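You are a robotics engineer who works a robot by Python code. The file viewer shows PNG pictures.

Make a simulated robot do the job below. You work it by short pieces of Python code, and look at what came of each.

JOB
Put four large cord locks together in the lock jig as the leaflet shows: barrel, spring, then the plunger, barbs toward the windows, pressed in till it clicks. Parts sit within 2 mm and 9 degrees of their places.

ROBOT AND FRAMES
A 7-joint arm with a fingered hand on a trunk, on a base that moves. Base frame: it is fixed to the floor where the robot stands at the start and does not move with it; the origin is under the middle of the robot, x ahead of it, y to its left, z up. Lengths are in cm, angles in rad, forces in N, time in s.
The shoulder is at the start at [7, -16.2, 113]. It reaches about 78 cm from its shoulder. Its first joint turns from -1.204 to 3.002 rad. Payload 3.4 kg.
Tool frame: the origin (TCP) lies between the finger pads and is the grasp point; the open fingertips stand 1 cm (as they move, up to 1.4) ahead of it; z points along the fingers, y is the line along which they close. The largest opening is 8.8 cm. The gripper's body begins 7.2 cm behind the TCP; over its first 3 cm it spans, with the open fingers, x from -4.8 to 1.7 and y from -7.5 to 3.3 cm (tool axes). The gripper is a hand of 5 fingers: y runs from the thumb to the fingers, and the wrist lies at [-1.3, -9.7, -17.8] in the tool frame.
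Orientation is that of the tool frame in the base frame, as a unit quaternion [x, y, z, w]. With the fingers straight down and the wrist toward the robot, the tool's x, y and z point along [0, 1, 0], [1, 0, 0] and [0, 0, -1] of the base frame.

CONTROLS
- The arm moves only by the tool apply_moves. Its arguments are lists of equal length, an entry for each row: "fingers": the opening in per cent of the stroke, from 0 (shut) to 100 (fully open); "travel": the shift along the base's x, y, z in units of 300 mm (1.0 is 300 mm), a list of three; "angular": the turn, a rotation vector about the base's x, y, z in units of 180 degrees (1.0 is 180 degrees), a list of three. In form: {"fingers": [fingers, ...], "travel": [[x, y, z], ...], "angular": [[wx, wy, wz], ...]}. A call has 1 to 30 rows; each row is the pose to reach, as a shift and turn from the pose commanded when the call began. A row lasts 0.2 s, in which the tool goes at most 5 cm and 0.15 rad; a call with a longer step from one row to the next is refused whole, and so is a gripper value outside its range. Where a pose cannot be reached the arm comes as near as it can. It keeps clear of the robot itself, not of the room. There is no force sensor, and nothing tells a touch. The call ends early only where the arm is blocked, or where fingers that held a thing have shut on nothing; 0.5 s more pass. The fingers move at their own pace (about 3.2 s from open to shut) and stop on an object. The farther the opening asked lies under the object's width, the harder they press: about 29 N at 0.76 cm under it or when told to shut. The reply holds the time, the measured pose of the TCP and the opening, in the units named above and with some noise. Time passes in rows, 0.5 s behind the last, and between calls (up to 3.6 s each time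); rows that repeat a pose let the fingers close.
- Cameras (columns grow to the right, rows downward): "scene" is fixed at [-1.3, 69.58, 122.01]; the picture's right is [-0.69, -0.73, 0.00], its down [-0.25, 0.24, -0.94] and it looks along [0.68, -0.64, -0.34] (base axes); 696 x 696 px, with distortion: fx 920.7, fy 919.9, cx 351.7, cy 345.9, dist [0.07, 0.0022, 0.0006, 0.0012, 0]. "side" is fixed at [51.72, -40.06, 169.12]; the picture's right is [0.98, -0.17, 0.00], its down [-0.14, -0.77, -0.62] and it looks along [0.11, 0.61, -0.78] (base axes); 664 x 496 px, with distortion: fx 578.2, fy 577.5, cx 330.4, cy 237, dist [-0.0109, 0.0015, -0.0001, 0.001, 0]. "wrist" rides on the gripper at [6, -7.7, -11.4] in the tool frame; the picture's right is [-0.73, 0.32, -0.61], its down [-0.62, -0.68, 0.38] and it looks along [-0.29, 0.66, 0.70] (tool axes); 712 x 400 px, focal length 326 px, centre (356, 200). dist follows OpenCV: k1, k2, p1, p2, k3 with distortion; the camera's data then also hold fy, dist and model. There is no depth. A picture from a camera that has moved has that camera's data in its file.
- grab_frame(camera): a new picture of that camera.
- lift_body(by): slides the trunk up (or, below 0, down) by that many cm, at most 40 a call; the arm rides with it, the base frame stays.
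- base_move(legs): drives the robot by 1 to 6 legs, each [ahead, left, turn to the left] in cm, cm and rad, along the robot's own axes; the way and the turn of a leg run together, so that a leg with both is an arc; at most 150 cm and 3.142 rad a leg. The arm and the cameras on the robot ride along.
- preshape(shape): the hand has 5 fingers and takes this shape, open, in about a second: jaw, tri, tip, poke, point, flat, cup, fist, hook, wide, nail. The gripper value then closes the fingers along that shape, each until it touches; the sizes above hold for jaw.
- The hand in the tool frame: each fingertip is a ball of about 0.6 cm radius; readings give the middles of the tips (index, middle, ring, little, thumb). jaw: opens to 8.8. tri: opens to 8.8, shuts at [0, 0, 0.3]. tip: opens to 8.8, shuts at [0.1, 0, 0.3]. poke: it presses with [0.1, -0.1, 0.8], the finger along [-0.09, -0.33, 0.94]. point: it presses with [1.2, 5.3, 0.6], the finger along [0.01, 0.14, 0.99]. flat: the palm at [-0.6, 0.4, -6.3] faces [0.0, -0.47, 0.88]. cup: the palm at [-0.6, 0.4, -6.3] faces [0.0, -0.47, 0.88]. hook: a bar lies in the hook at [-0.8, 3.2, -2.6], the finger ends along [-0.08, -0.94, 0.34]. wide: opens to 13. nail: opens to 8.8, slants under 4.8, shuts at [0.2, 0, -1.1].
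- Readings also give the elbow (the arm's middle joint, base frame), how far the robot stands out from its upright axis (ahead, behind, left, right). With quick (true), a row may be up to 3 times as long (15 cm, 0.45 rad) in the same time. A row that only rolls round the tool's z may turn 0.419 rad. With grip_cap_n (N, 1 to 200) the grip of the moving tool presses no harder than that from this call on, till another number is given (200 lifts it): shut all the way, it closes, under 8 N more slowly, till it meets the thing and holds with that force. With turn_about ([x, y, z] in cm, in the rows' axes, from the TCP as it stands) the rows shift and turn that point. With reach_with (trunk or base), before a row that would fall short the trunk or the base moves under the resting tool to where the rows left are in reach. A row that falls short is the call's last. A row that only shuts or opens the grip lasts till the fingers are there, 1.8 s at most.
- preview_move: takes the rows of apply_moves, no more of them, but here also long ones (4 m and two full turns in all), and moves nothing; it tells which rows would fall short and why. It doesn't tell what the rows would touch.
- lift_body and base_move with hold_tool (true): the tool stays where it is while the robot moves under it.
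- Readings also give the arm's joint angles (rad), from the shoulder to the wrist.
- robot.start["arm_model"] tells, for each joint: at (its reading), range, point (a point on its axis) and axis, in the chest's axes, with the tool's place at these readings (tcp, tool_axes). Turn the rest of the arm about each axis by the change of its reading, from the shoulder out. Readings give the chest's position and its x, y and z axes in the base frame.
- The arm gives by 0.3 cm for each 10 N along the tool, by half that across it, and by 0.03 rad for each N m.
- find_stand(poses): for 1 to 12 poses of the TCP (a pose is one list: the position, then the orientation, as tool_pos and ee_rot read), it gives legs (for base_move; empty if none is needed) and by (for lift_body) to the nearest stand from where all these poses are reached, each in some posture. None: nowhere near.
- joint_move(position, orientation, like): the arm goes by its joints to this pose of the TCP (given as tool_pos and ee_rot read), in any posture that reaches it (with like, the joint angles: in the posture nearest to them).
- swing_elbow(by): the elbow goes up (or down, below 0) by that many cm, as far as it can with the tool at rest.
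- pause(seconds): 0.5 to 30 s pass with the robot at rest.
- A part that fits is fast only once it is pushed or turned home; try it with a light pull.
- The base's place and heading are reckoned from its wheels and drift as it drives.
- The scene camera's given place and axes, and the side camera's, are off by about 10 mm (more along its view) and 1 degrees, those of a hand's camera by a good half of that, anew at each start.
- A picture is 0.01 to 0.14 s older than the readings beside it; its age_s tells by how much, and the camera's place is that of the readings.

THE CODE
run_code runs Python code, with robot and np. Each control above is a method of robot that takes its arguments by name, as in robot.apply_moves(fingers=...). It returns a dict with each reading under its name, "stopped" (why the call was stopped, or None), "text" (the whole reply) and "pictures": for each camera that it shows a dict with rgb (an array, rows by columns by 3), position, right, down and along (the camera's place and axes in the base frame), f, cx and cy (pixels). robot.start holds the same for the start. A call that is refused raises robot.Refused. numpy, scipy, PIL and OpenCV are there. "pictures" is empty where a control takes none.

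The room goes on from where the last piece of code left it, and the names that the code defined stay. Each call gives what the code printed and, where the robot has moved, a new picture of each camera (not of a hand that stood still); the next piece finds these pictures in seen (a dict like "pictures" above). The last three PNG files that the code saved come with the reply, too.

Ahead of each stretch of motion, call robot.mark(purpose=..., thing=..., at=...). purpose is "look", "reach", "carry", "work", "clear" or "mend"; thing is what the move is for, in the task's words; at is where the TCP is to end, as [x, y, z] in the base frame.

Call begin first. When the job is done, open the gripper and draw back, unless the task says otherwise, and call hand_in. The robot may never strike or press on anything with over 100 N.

Request:
begin()

```text
The code runs in /workdir/runs/start0.
t: 0.0
tool_pos: [52.77, -14.66, 100.62]
ee_rot: [0.707, 0.707, 0.0, 0.0]
finger_gap: 8.8
shape: jaw
fingertips: [[0.51, 4.94, 0.2], [-0.9, 4.97, 0.28], [-2.31, 4.94, -0.02], [-3.62, 4.86, -1.56], [-0.07, -4.96, 0.12]]
joint angles: [1.642, 0.86, -1.468, 1.97, 1.096, -1.412, 1.129]
elbow: [29.27, -37.56, 115.09]
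trunk travel left (down, up): [-61.6, 32.4]
robot x, y, heading: [-0.12, -0.31, 0.0]
stands out: [59.2, 26.1, 26.1, 44.3]
chest position: [0.12, -0.09, 112.92]
chest axes: [[1.0, 0.0, -0.0008], [0.0, 1.0, 0.0017], [0.0008, -0.0017, 1.0]]
at 0 s; pictures: scene, wrist, side
```

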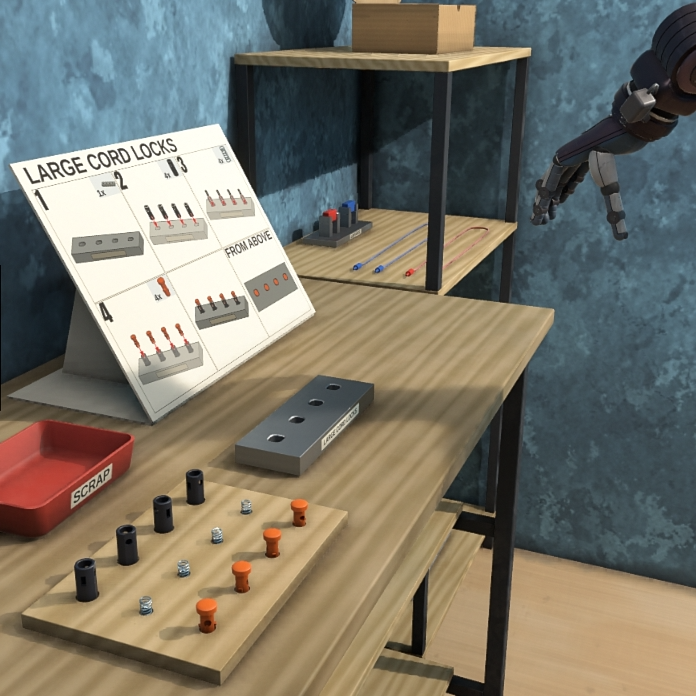

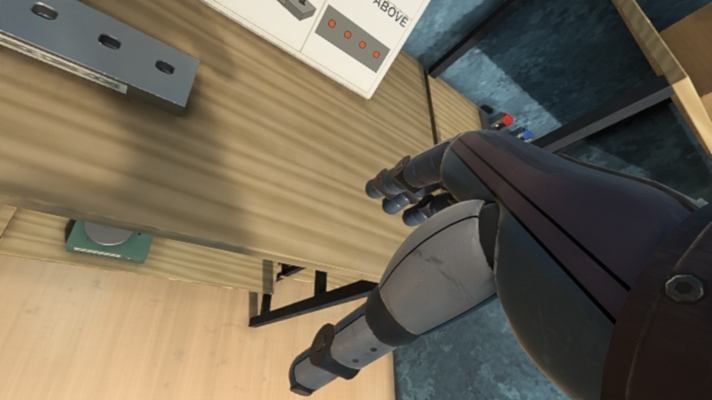

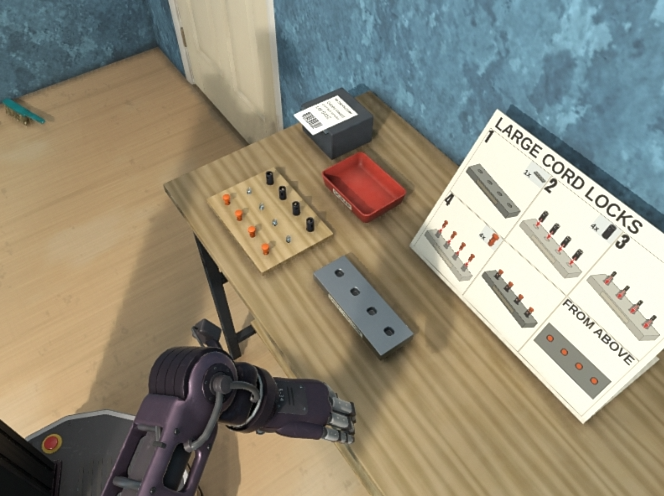

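```python
import cv2, json
from PIL import Image
print(robot.start.keys())
for k,v in robot.start.items():
    if k not in('pictures',): print(k, v)
P=robot.start['pictures']
for c in P:
    print(c,{k:(v if k!='rgb' else v.shape) for k,v in P[c].items()})
def crop(img,x0,y0,x1,y1,s,name):
    a=np.asarray(img)[y0:y1,x0:x1]
    a=cv2.resize(a,None,fx=s,fy=s,interpolation=cv2.INTER_CUBIC)
    Image.fromarray(a).save(name)
crop(P['scene']['rgb'],0,110,330,430,3.5,'a.png')
crop(P['scene']['rgb'],10,440,360,690,4,'b.png')
crop(P['side']['rgb'],400,100,664,430,4,'c.png')
```

```text
dict_keys(['stopped', 'text', 't', 'tool_pos', 'ee_rot', 'finger_gap', 'shape', 'fingertips', 'joint angles', 'elbow', 'trunk travel left (down, up)', 'robot x, y, heading', 'stands out', 'chest position', 'chest axes', 'pictures', 'arm_model'])
stopped None
text t: 0.0
tool_pos: [52.77, -14.66, 100.62]
ee_rot: [0.707, 0.707, 0.0, 0.0]
finger_gap: 8.8
shape: jaw
fingertips: [[0.51, 4.94, 0.2], [-0.9, 4.97, 0.28], [-2.31, 4.94, -0.02], [-3.62, 4.86, -1.56], [-0.07, -4.96, 0.12]]
joint angles: [1.642, 0.86, -1.468, 1.97, 1.096, -1.412, 1.129]
elbow: [29.27, -37.56, 115.09]
trunk travel left (down, up): [-61.6, 32.4]
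robot x, y, heading: [-0.12, -0.31, 0.0]
stands out: [59.2, 26.1, 26.1, 44.3]
chest position: [0.12, -0.09, 112.92]
chest axes: [[1.0, 0.0, -0.0008], [0.0, 1.0, 0.0017], [0.0008, -0.0017, 1.0]]
t 0.0
tool_pos [52.77, -14.66, 100.62]
ee_rot [0.707, 0.707, 0.0, 0.0]
finger_gap 8.8
shape jaw
fingertips [[0.51, 4.94, 0.2], [-0.9, 4.97, 0.28], [-2.31, 4.94, -0.02], [-3.62, 4.86, -1.56], [-0.07, -4.96, 0.12]]
joint angles [1.642, 0.86, -1.468, 1.97, 1.096, -1.412, 1.129]
elbow [29.27, -37.56, 115.09]
trunk travel left (down, up) [-61.6, 32.4]
robot x, y, heading [-0.12, -0.31, 0.0]
stands out [59.2, 26.1, 26.1, 44.3]
chest position [0.12, -0.09, 112.92]
chest axes [[1.0, 0.0, -0.0008], [0.0, 1.0, 0.0017], [0.0008, -0.0017, 1.0]]
arm_model {'at': [1.6427, 0.86097, -1.46695, 1.97117, 1.09554, -1.41162, 1.12853], 'range': [[-1.15192, 2.96706], [-0.40143, 2.56563], [-2.56563, 2.56563], [0.03491, 2.51327], [-2.86234, 2.86234], [-1.41372, 1.41372], [-3.00197, 3.00197]], 'point': [[6.91, -9.32, 0.02], [6.91, -15.98, 0.03], [12.93, -23.0, 0.48], [29.11, -37.55, 1.99], [35.26, -31.37, 3.34], [42.94, -15.52, 5.57], [46.25, -15.53, 1.18]], 'axis': [[0.0, -1.0, 0.0017], [0.0727, -0.0017, -0.9973], [0.65, -0.7583, 0.0487], [-0.1508, -0.0659, 0.9864], [0.4326, 0.8928, 0.1258], [0.7214, -0.4264, 0.5457], [0.6025, -0.0019, -0.7981]], 'slides': [False, False, False, False, False, False, False], 'tcp': [52.64, -14.3, -12.21], 'tool_axes': [[-0.0002, 1.0, -0.0026], [1.0, 0.0002, 0.0009], [0.0009, -0.0026, -1.0]]}
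scene {'position': array([ -1.3 ,  69.58, 122.01]), 'right': array([-0.6869, -0.7268,  0.    ]), 'down': array([-0.2503,  0.2366, -0.9388]), 'along': array([ 0.6823, -0.6449, -0.3444]), 'f': 920.7, 'cx': 351.7, 'cy': 345.9, 'fy': 919.9, 'dist': array([0.07  , 0.0022, 0.0006, 0.0012, 0.    ]), 'model': 'radial', 'age_s': 0.09, 'rgb': (696, 696, 3)}
wrist {'position': array([ 45.12,  -8.59, 112.08]), 'right': array([ 0.3245, -0.7262,  0.6061]), 'down': array([-0.6808, -0.6242, -0.3833]), 'along': array([ 0.6567, -0.2883, -0.6969]), 'f': 325.5, 'cx': 356.0, 'cy': 200.0, 'age_s': 0.031, 'rgb': (400, 712, 3)}
side {'position': array([ 51.72, -40.06, 169.12]), 'right': array([ 0.9847, -0.1744,  0.    ]), 'down': array([-0.1367, -0.7721, -0.6207]), 'along': array([ 0.1082,  0.6111, -0.7841]), 'f': 578.2, 'cx': 330.4, 'cy': 237.0, 'fy': 577.5, 'dist': array([-0.0109,  0.0015, -0.0001,  0.001 ,  0.    ]), 'model': 'radial', 'age_s': 0.121, 'rgb': (496, 664, 3)}
at 0 s; pictures: a.png, b.png, c.png
```

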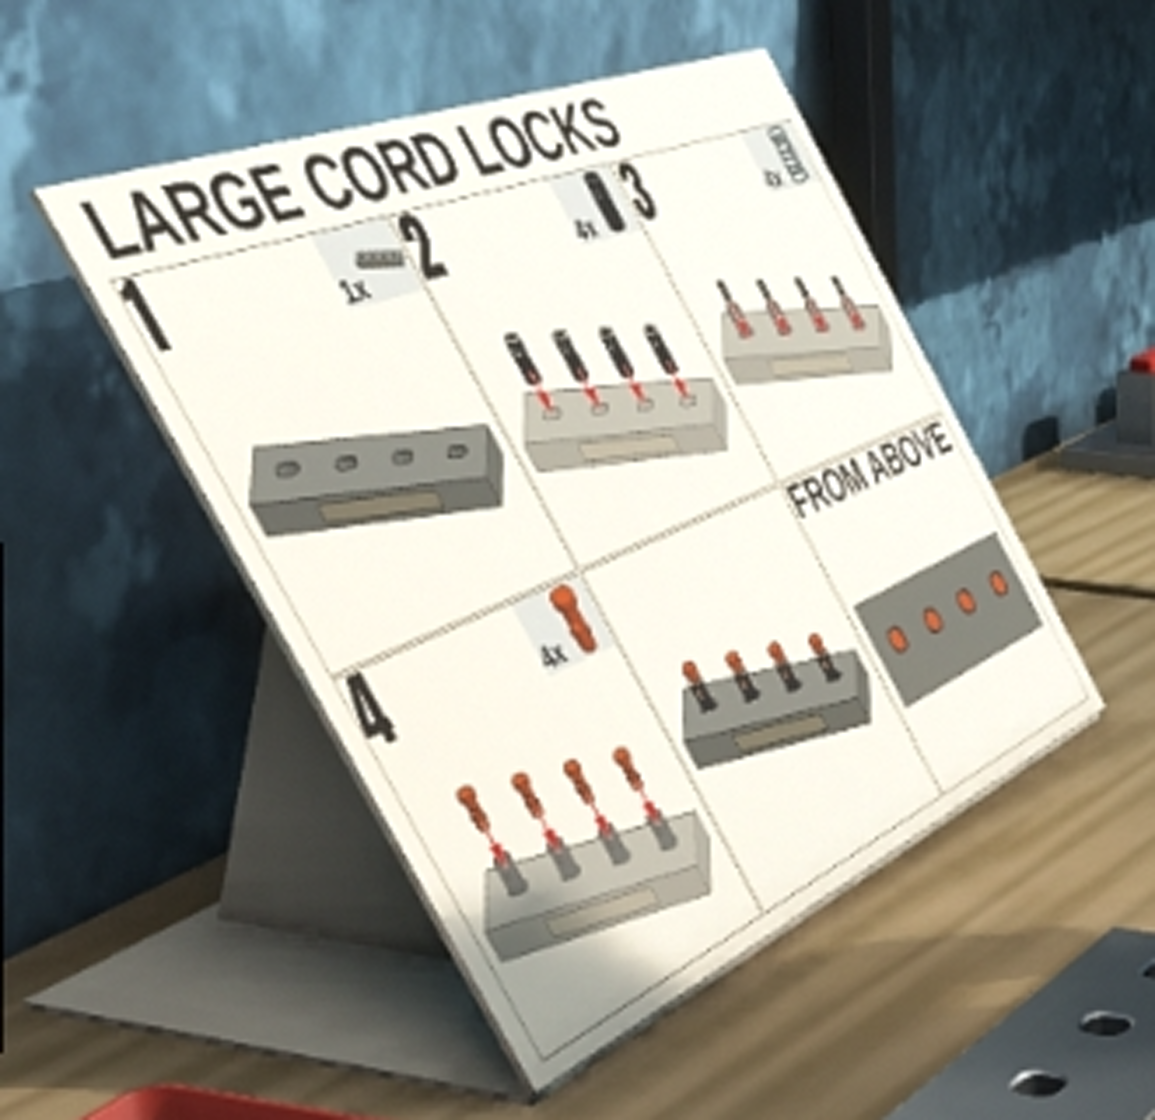

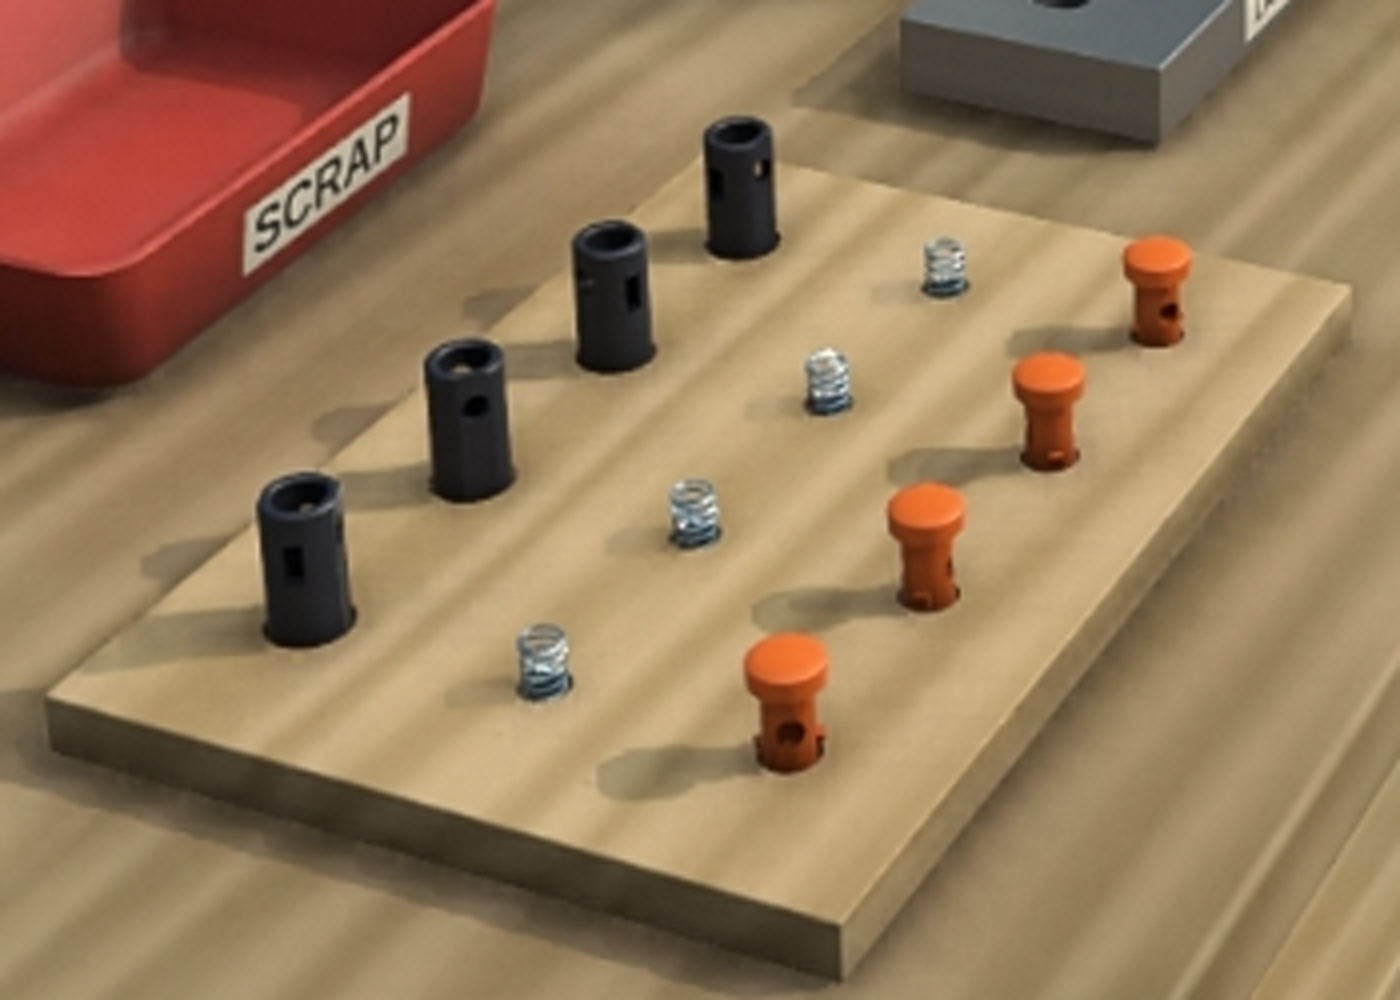

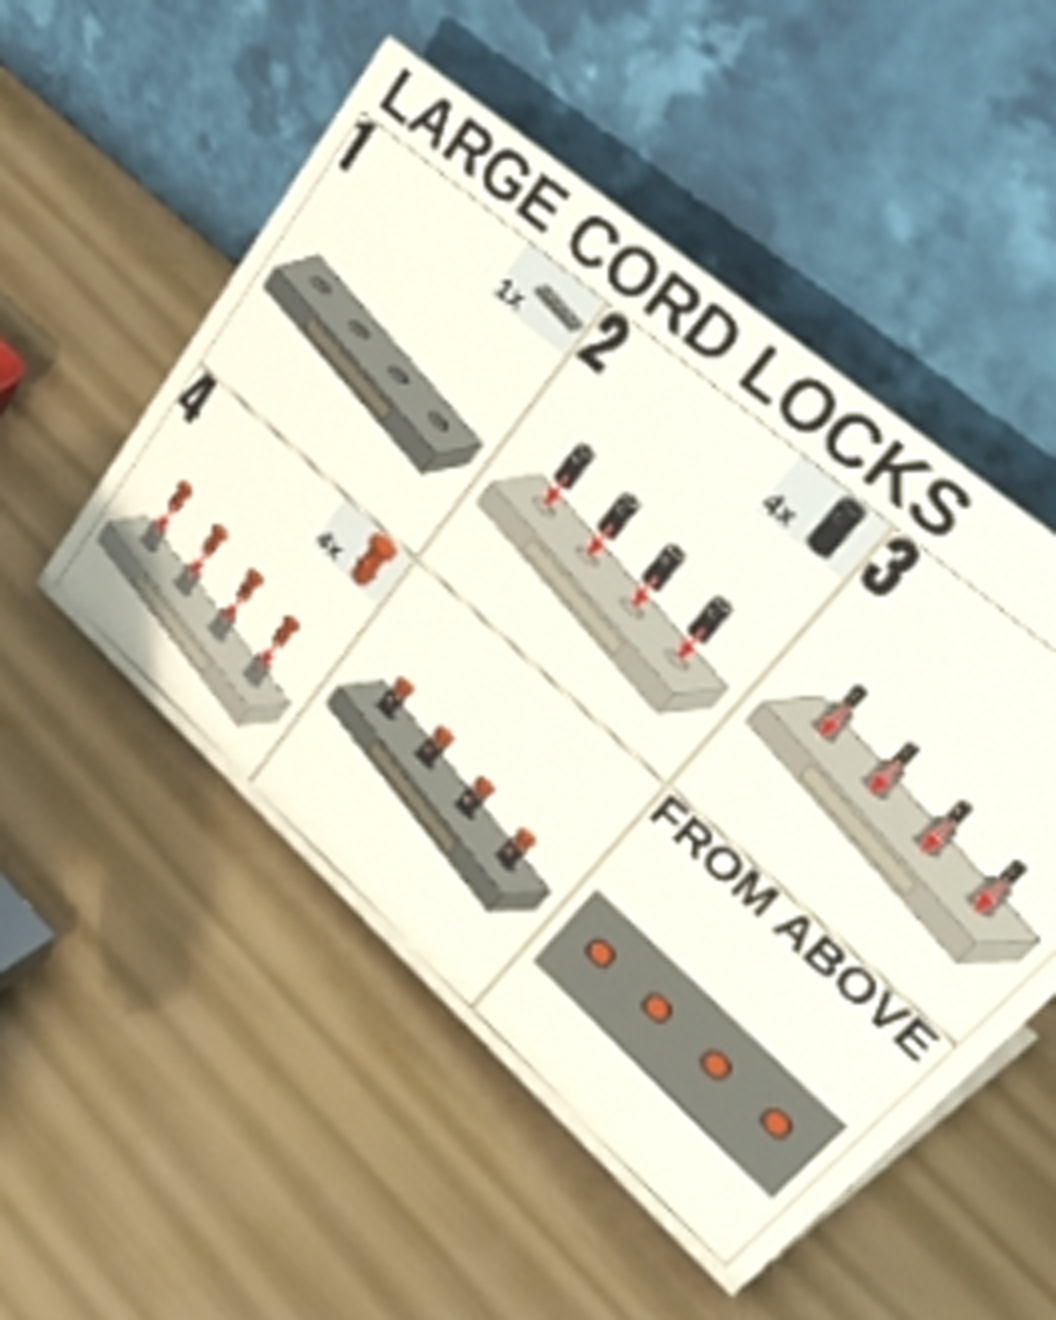

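```python
def avg(cam,n=8):
    ims=[];last=None
    for i in range(n):
        r=robot.grab_frame(camera=cam); last=r['pictures'][cam]
        ims.append(last['rgb'].astype(np.float32))
    d=dict(last); d['rgb']=np.clip(np.mean(ims,0)+.5,0,255).astype(np.uint8); d['f32']=np.mean(ims,0); d['ims']=ims; d['r']={k:v for k,v in r.items() if k!='pictures'}
    return d
import time
t=time.time()
S0=avg('scene',12); D0=avg('side',12); W0=avg('wrist',12)
print(time.time()-t, W0['r']['text'])
for d in (S0,D0,W0): print(np.std(d['ims'],0).mean(), d['position'],d['along'])
crop(S0['rgb'],220,360,390,490,7,'a.png')
crop(D0['rgb'],190,150,430,370,5,'b.png')
crop(W0['rgb'],0,0,240,130,5,'c.png')
```

```text
14.481045722961426 taken
0.7144642 [ -1.3   69.58 122.01] [ 0.6823 -0.6449 -0.3444]
0.72880304 [ 51.72 -40.06 169.12] [ 0.1082  0.6111 -0.7841]
4.3662844 [ 45.12  -8.59 112.08] [ 0.6567 -0.2883 -0.6969]
at 0 s; pictures: a.png, b.png, c.png
```

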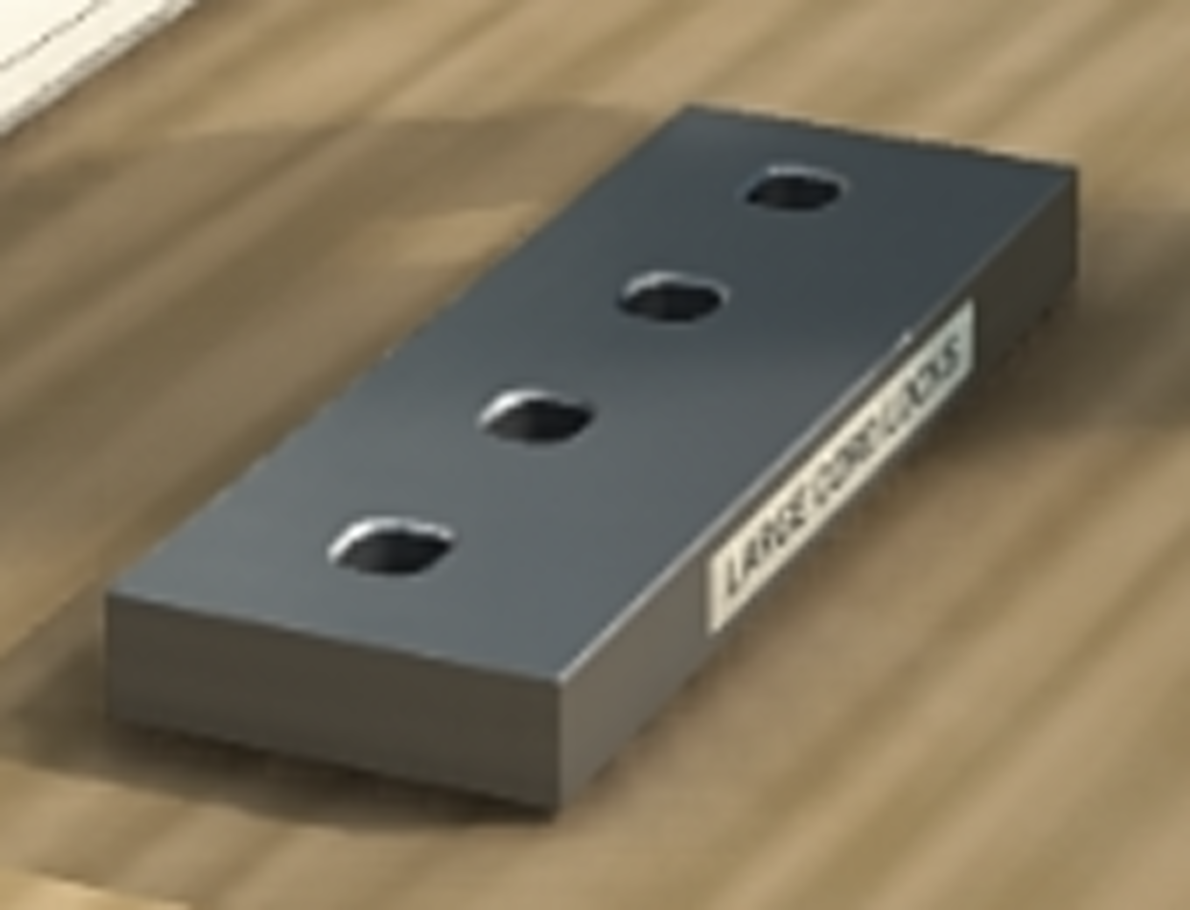

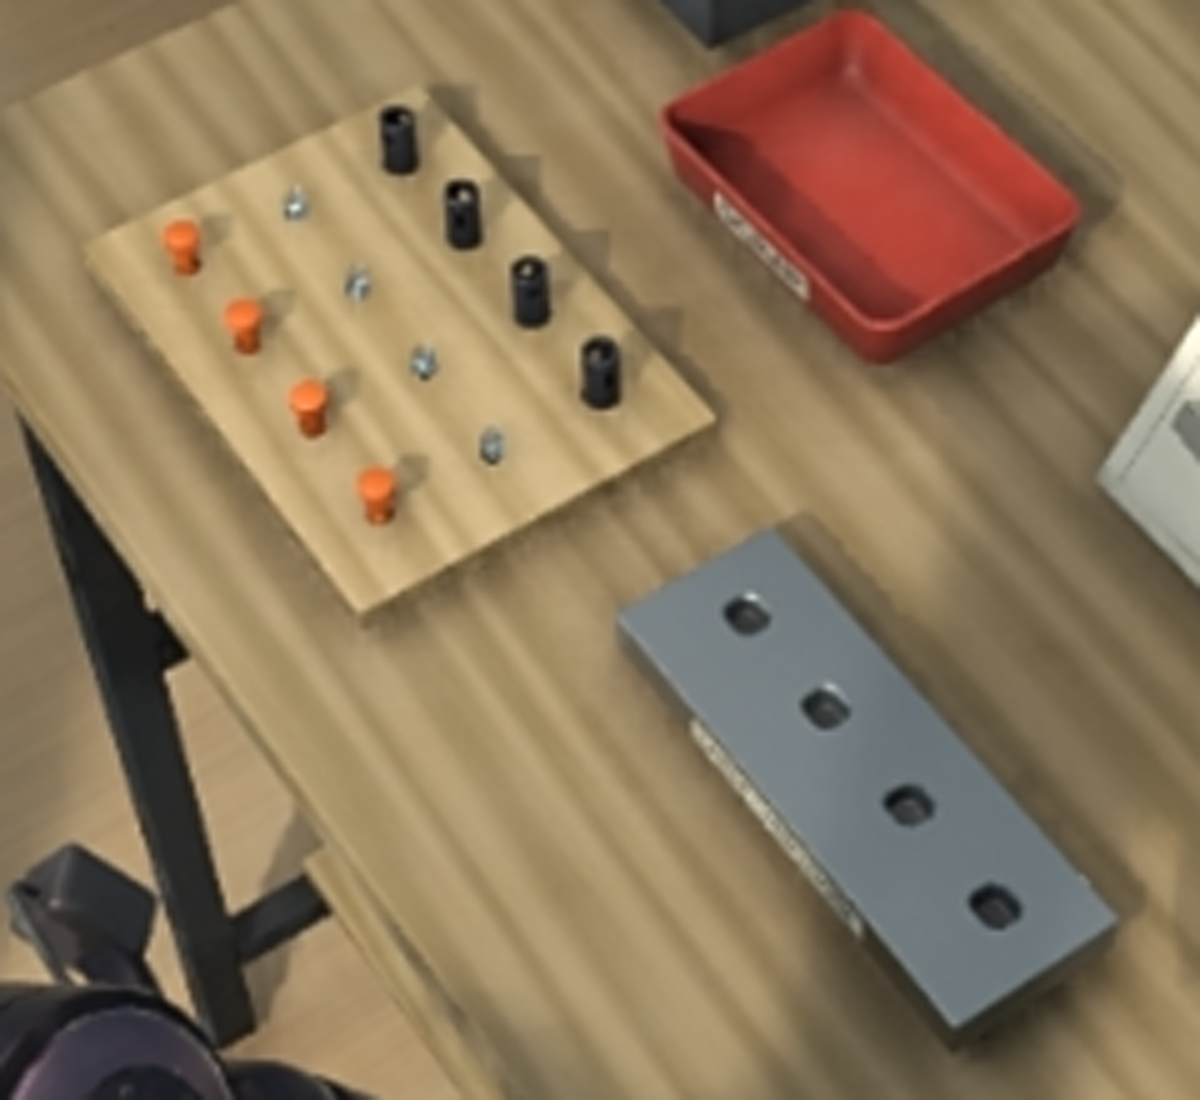

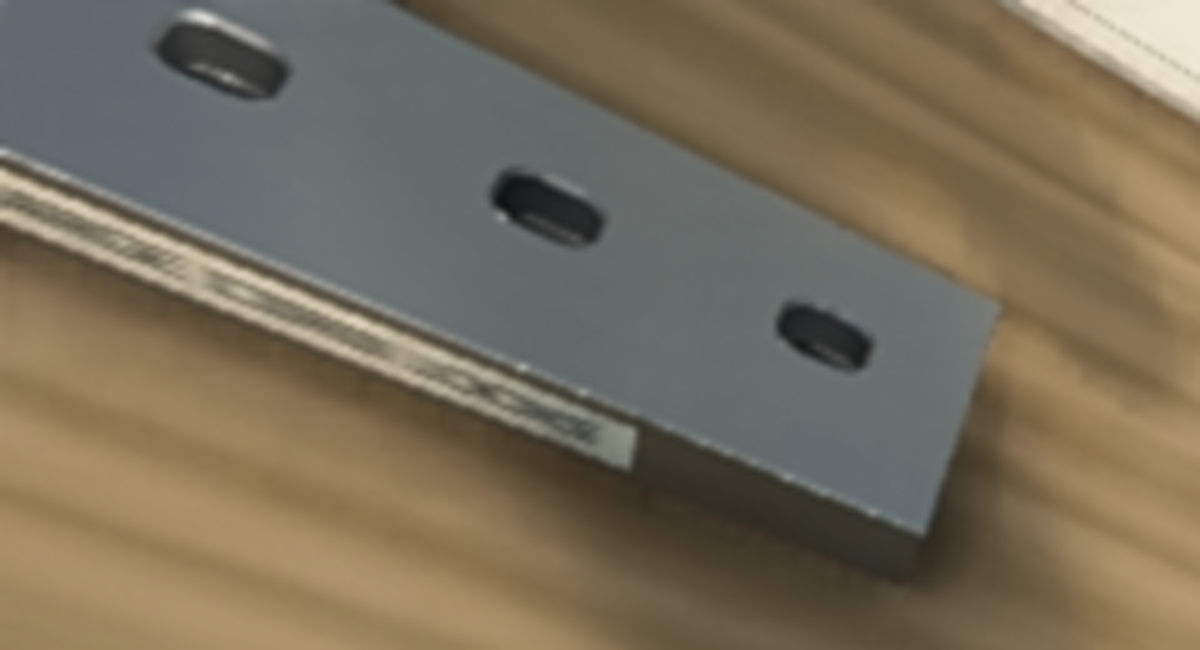

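```python
def tile(img,cs,hw,hh,s,name,gamma=1.0,cols=4):
    T=[]
    for (x,y) in cs:
        x=int(round(x));y=int(round(y))
        pad=cv2.copyMakeBorder(np.asarray(img,np.float32),200,200,200,200,cv2.BORDER_CONSTANT)
        a=pad[y-hh+200:y+hh+200,x-hw+200:x+hw+200]
        a=255*(np.clip(a,0,255)/255)**gamma
        a=cv2.resize(a,None,fx=s,fy=s,interpolation=cv2.INTER_CUBIC)
        T.append(np.clip(a,0,255).astype(np.uint8))
    while len(T)%cols: T.append(np.zeros_like(T[0]))
    Image.fromarray(np.vstack([np.hstack(T[i:i+cols]) for i in range(0,len(T),cols)])).save(name)
tile(S0['f32'],[(86,580),(127,545),(163,514),(195,487)],18,28,11,'a.png',0.5)
tile(S0['f32'],[(207,615),(242,577),(272,543),(299,513),(146,605),(184,568),(217,535),(246,507)],18,22,11,'b.png',0.8)
tile(D0['f32'],[(339,273),(355,291),(372,311),(389,331),(270,178),(283,193),(296,208),(310,224),(227,199),(239,215),(252,231),(265,249)],12,12,16,'c.png',0.6)
```

```text
at 0 s; pictures: a.png, b.png, c.png
```

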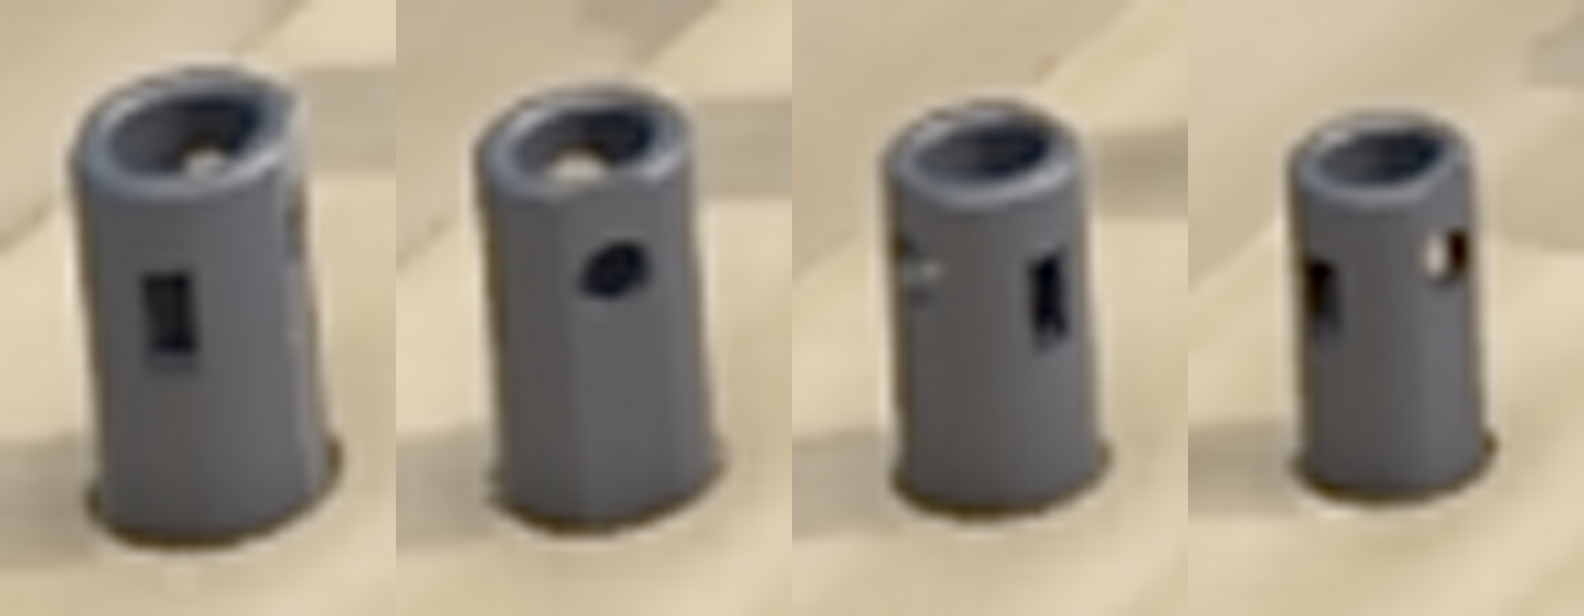

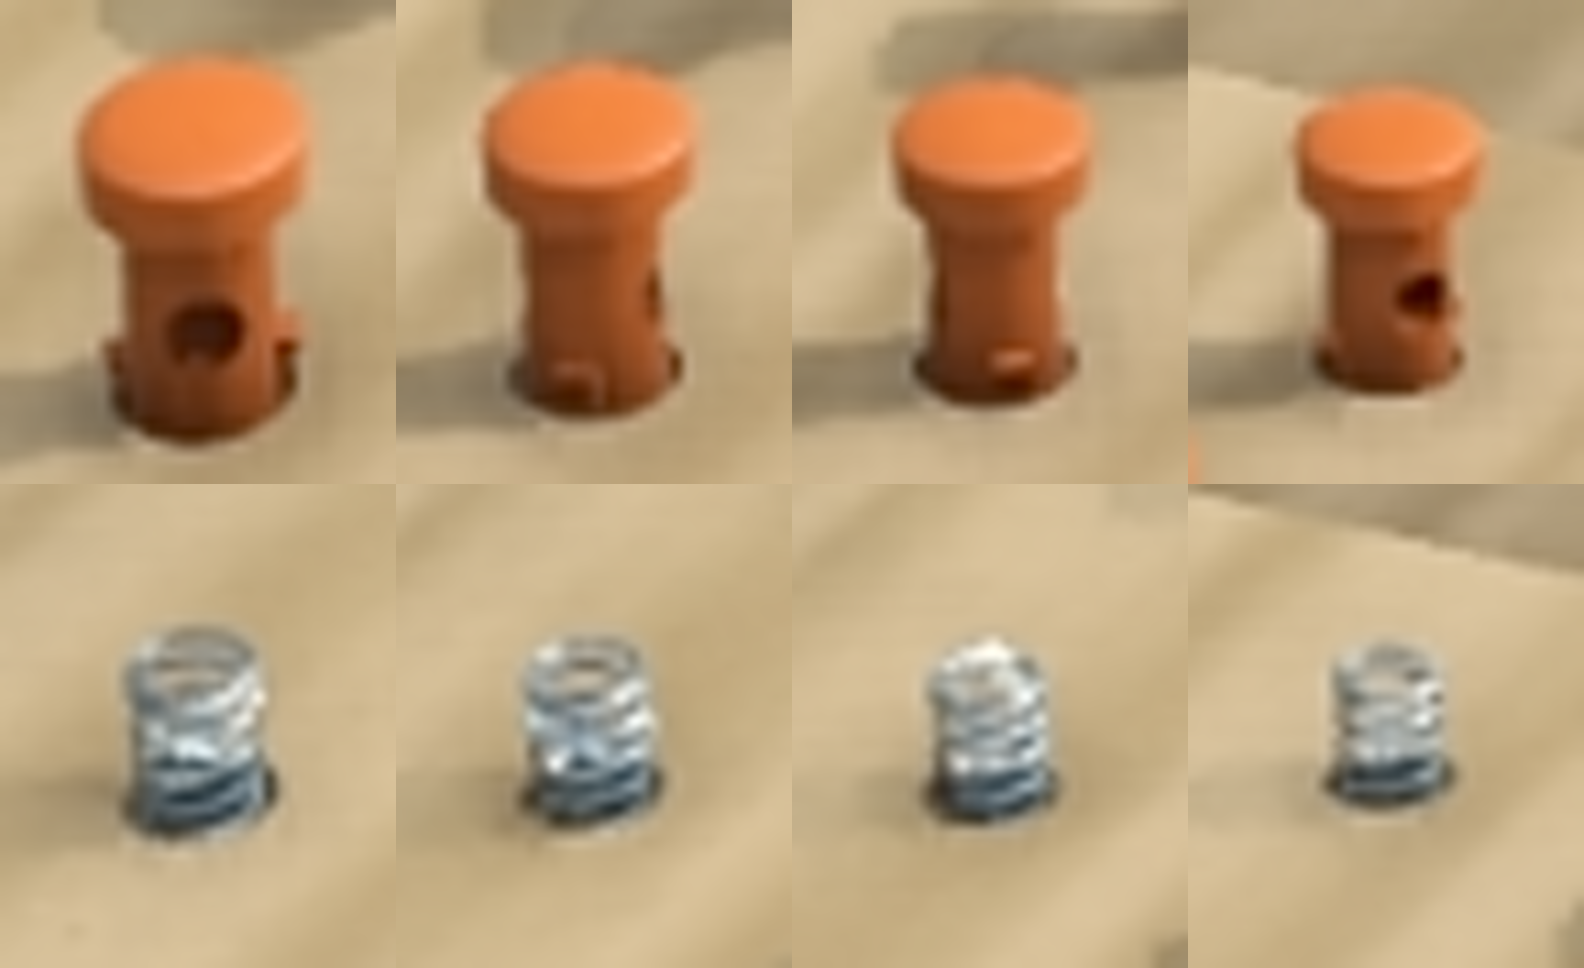

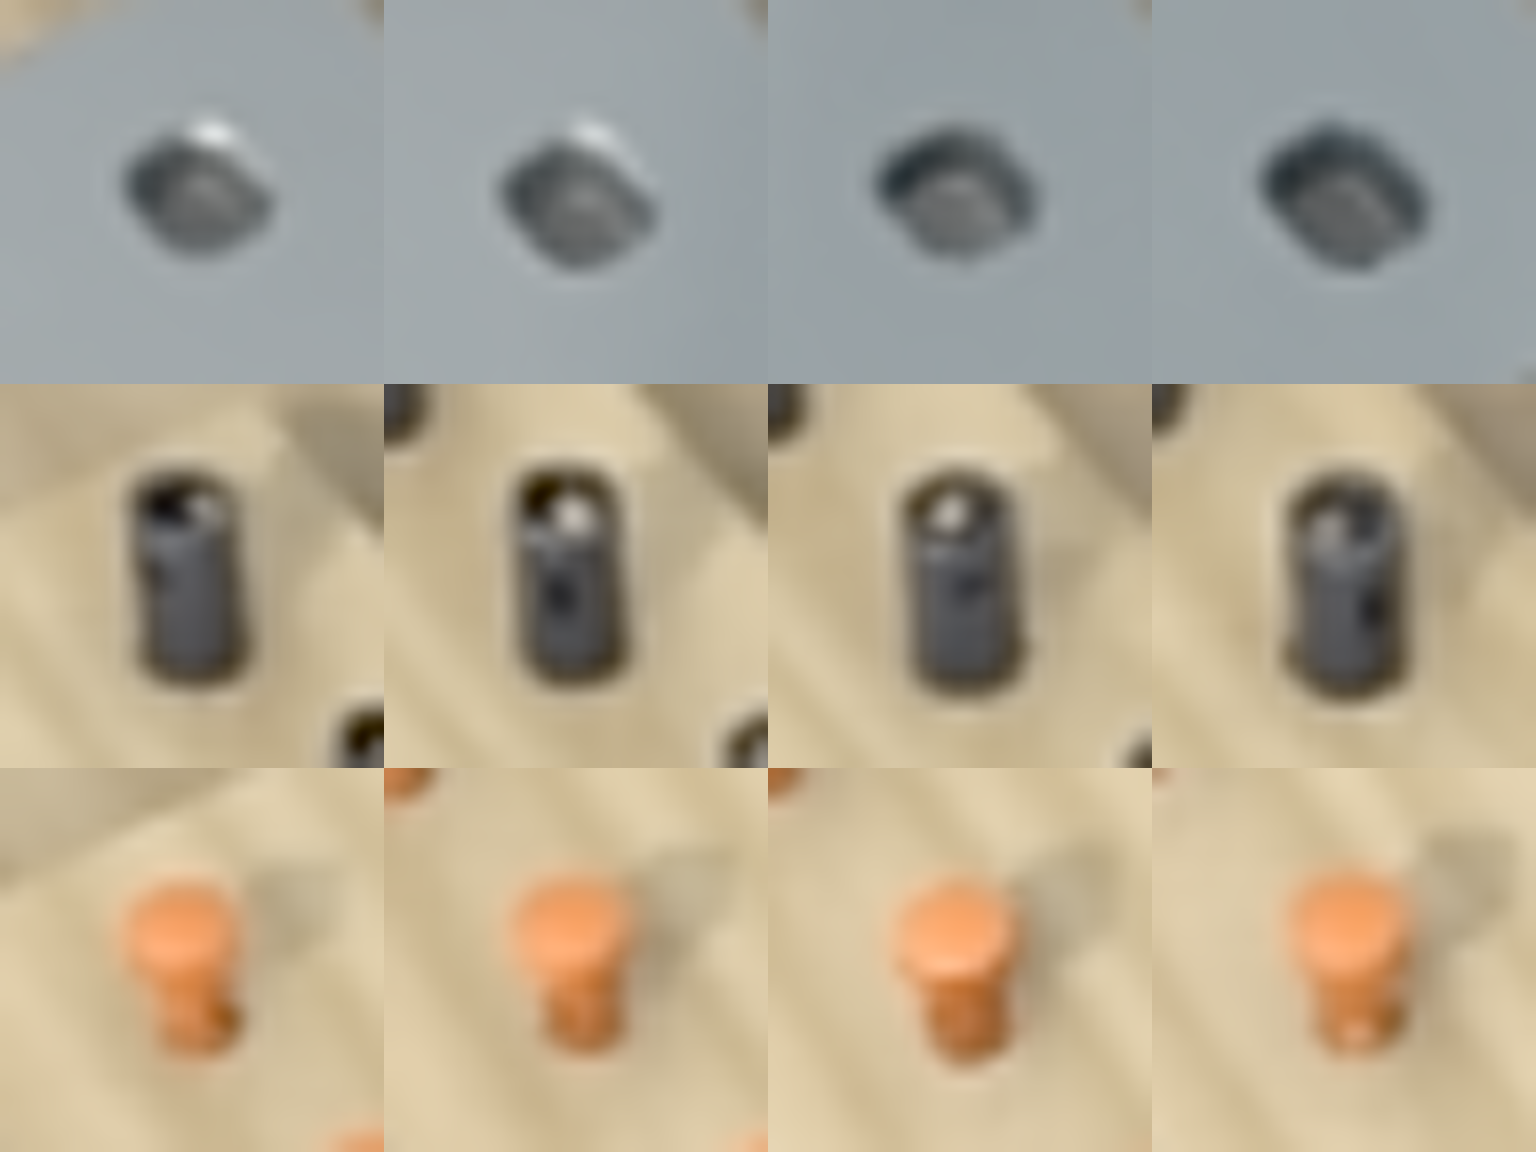

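```python
from scipy.spatial.transform import Rotation as Rot
from scipy.optimize import least_squares
np.set_printoptions(precision=3,suppress=True,linewidth=160)
class Cam:
    def __init__(s,d=None):
        if d is None: return
        s.p=np.array(d['position'],float)
        R=np.array([d['right'],d['down'],d['along']],float)
        u,_,vt=np.linalg.svd(R); s.R=u@vt
        s.fx=d['f']; s.fy=d.get('fy',d['f']); s.cx=d['cx']; s.cy=d['cy']; s.dist=np.array(d.get('dist',np.zeros(5)),float)
    def copy(s):
        c=Cam(); c.__dict__.update(s.__dict__); return c
    def adj(s,x):
        c=s.copy(); c.p=s.p+s.R.T@np.asarray(x[:3]); c.R=Rot.from_rotvec(x[3:6]).as_matrix()@s.R; return c
    def proj(s,X):
        X=np.asarray(X,float); Y=(X-s.p)@s.R.T
        x=Y[...,0]/Y[...,2]; y=Y[...,1]/Y[...,2]; r2=x*x+y*y
        k1,k2,p1,p2,k3=s.dist; f=1+k1*r2+k2*r2**2+k3*r2**3
        xd=x*f+2*p1*x*y+p2*(r2+2*x*x); yd=y*f+p1*(r2+2*y*y)+2*p2*x*y
        return np.stack([s.fx*xd+s.cx,s.fy*yd+s.cy],-1)
    def ray(s,uv):
        uv=np.asarray(uv,float); sh=uv.shape[:-1]
        K=np.array([[s.fx,0,s.cx],[0,s.fy,s.cy],[0,0,1]])
        n=cv2.undistortPoints(uv.reshape(-1,1,2),K,s.dist).reshape(-1,2)
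        d=np.c_[n,np.ones(len(n))]@s.R; d/=np.linalg.norm(d,axis=1,keepdims=True)
        return d.reshape(sh+(3,))
    def onz(s,uv,z):
        d=s.ray(uv); return s.p+d*((z-s.p[2])/d[...,2])[...,None]
def tri(obs):
    A=np.zeros((3,3));b=np.zeros(3)
    for c,uv in obs:
        d=c.ray(uv); M=np.eye(3)-np.outer(d,d); A+=M; b+=M@c.p
    X=np.linalg.solve(A,b); return X,[c.proj(X)-uv for c,uv in obs]
cS,cD,cW=Cam(S0),Cam(D0),Cam(W0)
# continuous pixel coordinates (pixel i spans i..i+1)
s7=lambda x,y:np.array([220+x/7,360+y/7]); d5=lambda x,y:np.array([190+x/5,150+y/5]); w5=lambda x,y:np.array([x/5,y/5]); s4=lambda x,y:np.array([10+x/4,440+y/4])
obs={'J_nf':{'S':s7(562,682),'D':d5(617,618)},'J_nb':{'S':s7(105,594),'D':d5(772,528)},
'J_ff':{'S':s7(1078,168),'D':d5(953,1030),'W':w5(925,535)},'J_fb':{'S':s7(690,103),'D':d5(1118,918),'W':w5(1002,305)},
'H1':{'S':s7(392,546),'D':d5(747,613)},'H2':{'S':s7(536,416),'D':d5(826,707),'W':w5(221,54)},'H3':{'S':s7(671,297),'D':d5(909,804),'W':w5(548,208)},'H4':{'S':s7(795,188),'D':d5(996,906),'W':w5(825,336)},
'T1':{'S':s4(842,925),'D':d5(83,250)},'T2':{'S':s4(47,697),'D':d5(425,88)},'T3':{'S':s4(1352,287),'D':d5(362,612)},
'P1':{'S':s4(787,655),'D':d5(182,236)},'P2':{'S':s4(927,505),'D':d5(244,313)},'P3':{'S':s4(1049,372),'D':d5(309,396)},'P4':{'S':s4(1157,255),'D':d5(377,482)},
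'B1':{'S':s4(301,495),'D':d5(397,119)},'B2':{'S':s4(465,359),'D':d5(462,193)},'B3':{'S':s4(610,239),'D':d5(529,270)},'B4':{'S':s4(738,134),'D':d5(600,351)},
'S1':{'S':s4(542,637),'D':d5(294,195)},'S4':{'S':s4(944,248),'D':d5(491,437)}}
C={'S':cS,'D':cD,'W':cW}
for k,o in obs.items():
    X,r=tri([(C[c],uv) for c,uv in o.items()]); print(k,X,np.array(r).ravel())
```

```text
J_nf [58.979 19.595 82.237] [-2.332 -1.21  -0.854  1.063]
J_nb [65.297 22.534 82.314] [-2.404 -1.398 -0.832  1.18 ]
J_ff [67.587  1.022 81.975] [-0.305 -1.966  1.219  3.529 -6.118 -3.332]
J_fb [73.925  3.929 82.084] [-0.805 -2.064  0.956  4.146 -5.525 -4.158]
H1 [63.628 18.823 82.405] [-2.663 -1.467 -0.987  1.312]
H2 [66.036 13.977 82.097] [-1.194 -1.63   1.495  3.637 -9.627 -5.599]
H3 [68.009  9.564 82.072] [-0.997 -1.654  1.17   3.798 -7.384 -4.947]
H4 [69.982  5.166 82.059] [-0.911 -1.778  0.848  3.828 -5.751 -4.161]
T1 [40.528 41.968 81.495] [-2.266 -1.146 -0.533  0.611]
T2 [55.278 48.582 81.552] [-3.357 -2.03  -0.653  1.11 ]
T3 [49.785 22.105 81.332] [-3.078 -1.415 -1.081  1.161]
P1 [44.694 40.065 83.544] [-2.666 -1.413 -0.648  0.812]
P2 [46.782 35.574 83.485] [-3.077 -1.606 -0.828  1.013]
P3 [48.898 31.022 83.402] [-2.892 -1.481 -0.856  1.026]
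P4 [51.006 26.486 83.331] [-2.903 -1.457 -0.939  1.107]
B1 [53.833 44.206 84.33 ] [-3.048 -1.848 -0.654  1.06 ]
B2 [55.939 39.676 84.276] [-2.896 -1.752 -0.696  1.09 ]
B3 [58.01  35.145 84.249] [-2.77  -1.665 -0.739  1.122]
B4 [60.113 30.615 84.177] [-2.709 -1.612 -0.798  1.177]
S1 [49.232 42.233 82.704] [-3.498 -1.976 -0.807  1.133]
S4 [55.542 28.584 82.442] [-2.568 -1.395 -0.796  1.038]
at 0 s; pictures: none, as the robot has not moved
```

```python
from scipy.ndimage import map_coordinates, gaussian_filter1d
def Rz(a): return np.array([[np.cos(a),-np.sin(a),0],[np.sin(a),np.cos(a),0],[0,0,1]])
def samp(img,uv):
    return np.stack([map_coordinates(img[...,c],[uv[...,1]-.5,uv[...,0]-.5],order=3,mode='nearest',prefilter=False) for c in range(img.shape[2])],-1)
from scipy.ndimage import spline_filter
def prep(d):
    if 'sp' not in d:
        f=d.get('f32',d['rgb'].astype(np.float32))
        Y=f@[.299,.587,.114]; g=np.stack([Y,(f[...,0]-Y)*.713,(f[...,2]-Y)*.564],-1)
        d['sp']=np.stack([spline_filter(g[...,c],3) for c in range(3)],-1)
    return d['sp']
def findedge(d,uv,n,rng=2.5,thr=3,tw=1.0,sign=0):
    img=prep(d); ts=np.arange(-rng-1,rng+1.001,0.1); t=np.c_[-n[:,1],n[:,0]]
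    pr=0
    for o in (-tw,0,tw): pr=pr+samp(img,uv[:,None,:]+o*t[:,None,:]+ts[None,:,None]*n[:,None,:])/3
    gr=gaussian_filter1d(pr,4,axis=1,order=1)*10
    g=np.linalg.norm(gr,axis=2) if sign==0 else sign*gr[...,0]
    g=g[:,10:-10]; ts=ts[10:-10]; k=g.argmax(1); i=np.arange(len(k)); ok=(k>0)&(k<len(ts)-1)&(g.max(1)>thr)
    k=np.clip(k,1,len(ts)-2); a,b,c=g[i,k-1],g[i,k],g[i,k+1]
    off=ts[k]+0.1*np.clip(.5*(a-c)/(a-2*b+c-1e-9),-1,1)
    H,W=img.shape[:2]; ok&=(uv[:,0]>3)&(uv[:,0]<W-3)&(uv[:,1]>3)&(uv[:,1]<H-3)
    return uv+off[:,None]*n,ok
def line(a,b,n,m=0.04):
    a=np.array(a,float);b=np.array(b,float); s=np.linspace(m,1-m,n)[:,None]; return a+s*(b-a),np.tile((b-a)/np.linalg.norm(b-a),(n,1))
def normals(c,X,T):
    uv=c.proj(X); t=c.proj(X+1e-3*T)-uv; t/=np.linalg.norm(t,axis=1,keepdims=True); return uv,np.c_[t[:,1],-t[:,0]]
def rectify(d,c,ctr,yaw,z,hw,hh,res=0.02,gamma=1):
    a,b=np.meshgrid(np.arange(-hw,hw,res)+res/2,np.arange(-hh,hh,res)+res/2)
    X=np.stack([-b,-a,0*a],-1)@Rz(yaw).T+[ctr[0],ctr[1],z]
    uv=(c.proj(X)-.5).astype(np.float32); f=d.get('f32',d['rgb']).astype(np.float32)
    o=cv2.remap(f,uv[...,0],uv[...,1],cv2.INTER_CUBIC); return (255*(np.clip(o,0,255)/255)**gamma).astype(np.uint8)
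# point-based BA first
names=['jx','jy','jz','ja','jL','jW','ho','tx','ty','tz','ta','tL','tW','gx','gy','hp','hb']
M=dict(jx=66.5,jy=11.8,jz=82.2,ja=.436,jL=20.6,jW=7,ho=.4,tx=52.5,ty=35.3,tz=81.4,ta=.436,tL=21.9,tW=16.2,gx=0,gy=0,hp=2,hb=2.8)
def JF(M,p): return np.array(p,float)@Rz(M['ja']).T+[M['jx'],M['jy'],M['jz']]
def TF(M,p): return np.array(p,float)@Rz(M['ta']).T+[M['tx'],M['ty'],M['tz']]
def pts(M):
    w,l=M['jW']/2,M['jL']/2; o={'J_nf':JF(M,[-w,l,0]),'J_nb':JF(M,[w,l,0]),'J_ff':JF(M,[-w,-l,0]),'J_fb':JF(M,[w,-l,0])}
    w,l=M['tW']/2,M['tL']/2; o.update(T1=TF(M,[-w,l,0]),T2=TF(M,[w,l,0]),T3=TF(M,[-w,-l,0]),T4=TF(M,[w,-l,0]))
    for i in range(4):
        o['H%d'%(i+1)]=JF(M,[M['ho'],7.5-5*i,0]); o['P%d'%(i+1)]=TF(M,[M['gx']-5,M['gy']+7.5-5*i,M['hp']]); o['B%d'%(i+1)]=TF(M,[M['gx']+5,M['gy']+7.5-5*i,M['hb']])
    return o
def res(x):
    m=dict(zip(names,x)); q=pts(m); n=len(names); cc={k:C[k].adj(x[n+6*i:n+6*i+6]) for i,k in enumerate('SDW')}; r=[]
    for k,o in obs.items():
        if k in q:
            for c,uv in o.items(): r+=list((cc[c].proj(q[k])-uv)/.4)
    for i,s in enumerate((1,1,.55)): r+=list(x[n+6*i:n+6*i+6]/(s*np.array([.6,.6,1,.01,.01,.01])))
    return np.array(r)
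o=least_squares(res,np.r_[[M[k] for k in names],np.zeros(18)]); M=dict(zip(names,o.x)); print({k:round(v,3) for k,v in M.items()}); print(o.x[len(names):].reshape(3,6),np.sqrt(np.mean(o.fun**2)))
C1={k:C[k].adj(o.x[len(names)+6*i:len(names)+6*i+6]) for i,k in enumerate('SDW')}
Image.fromarray(np.vstack([rectify(d,C1[k],JF(M,[M['ho'],0,0]),M['ja'],M['jz'],9,1.5,0.0125,.7) for d,k in((S0,'S'),(D0,'D'),(W0,'W'))])).save('a.png')
```

```text
{'jx': np.float64(66.705), 'jy': np.float64(11.452), 'jz': np.float64(81.613), 'ja': np.float64(0.432), 'jL': np.float64(20.361), 'jW': np.float64(7.033), 'ho': np.float64(0.45), 'tx': np.float64(52.756), 'ty': np.float64(35.068), 'tz': np.float64(80.603), 'ta': np.float64(0.428), 'tL': np.float64(22.122), 'tW': np.float64(16.058), 'gx': np.float64(-0.027), 'gy': np.float64(0.075), 'hp': np.float64(2.019), 'hb': np.float64(2.796)}
[[-0.846  0.914  0.015 -0.008 -0.007  0.009]
 [ 0.327  0.072 -0.727  0.008  0.    -0.003]
 [ 0.187  0.155 -0.628 -0.002  0.001  0.008]] 1.0292093836907306
at 0 s; pictures: a.png
```

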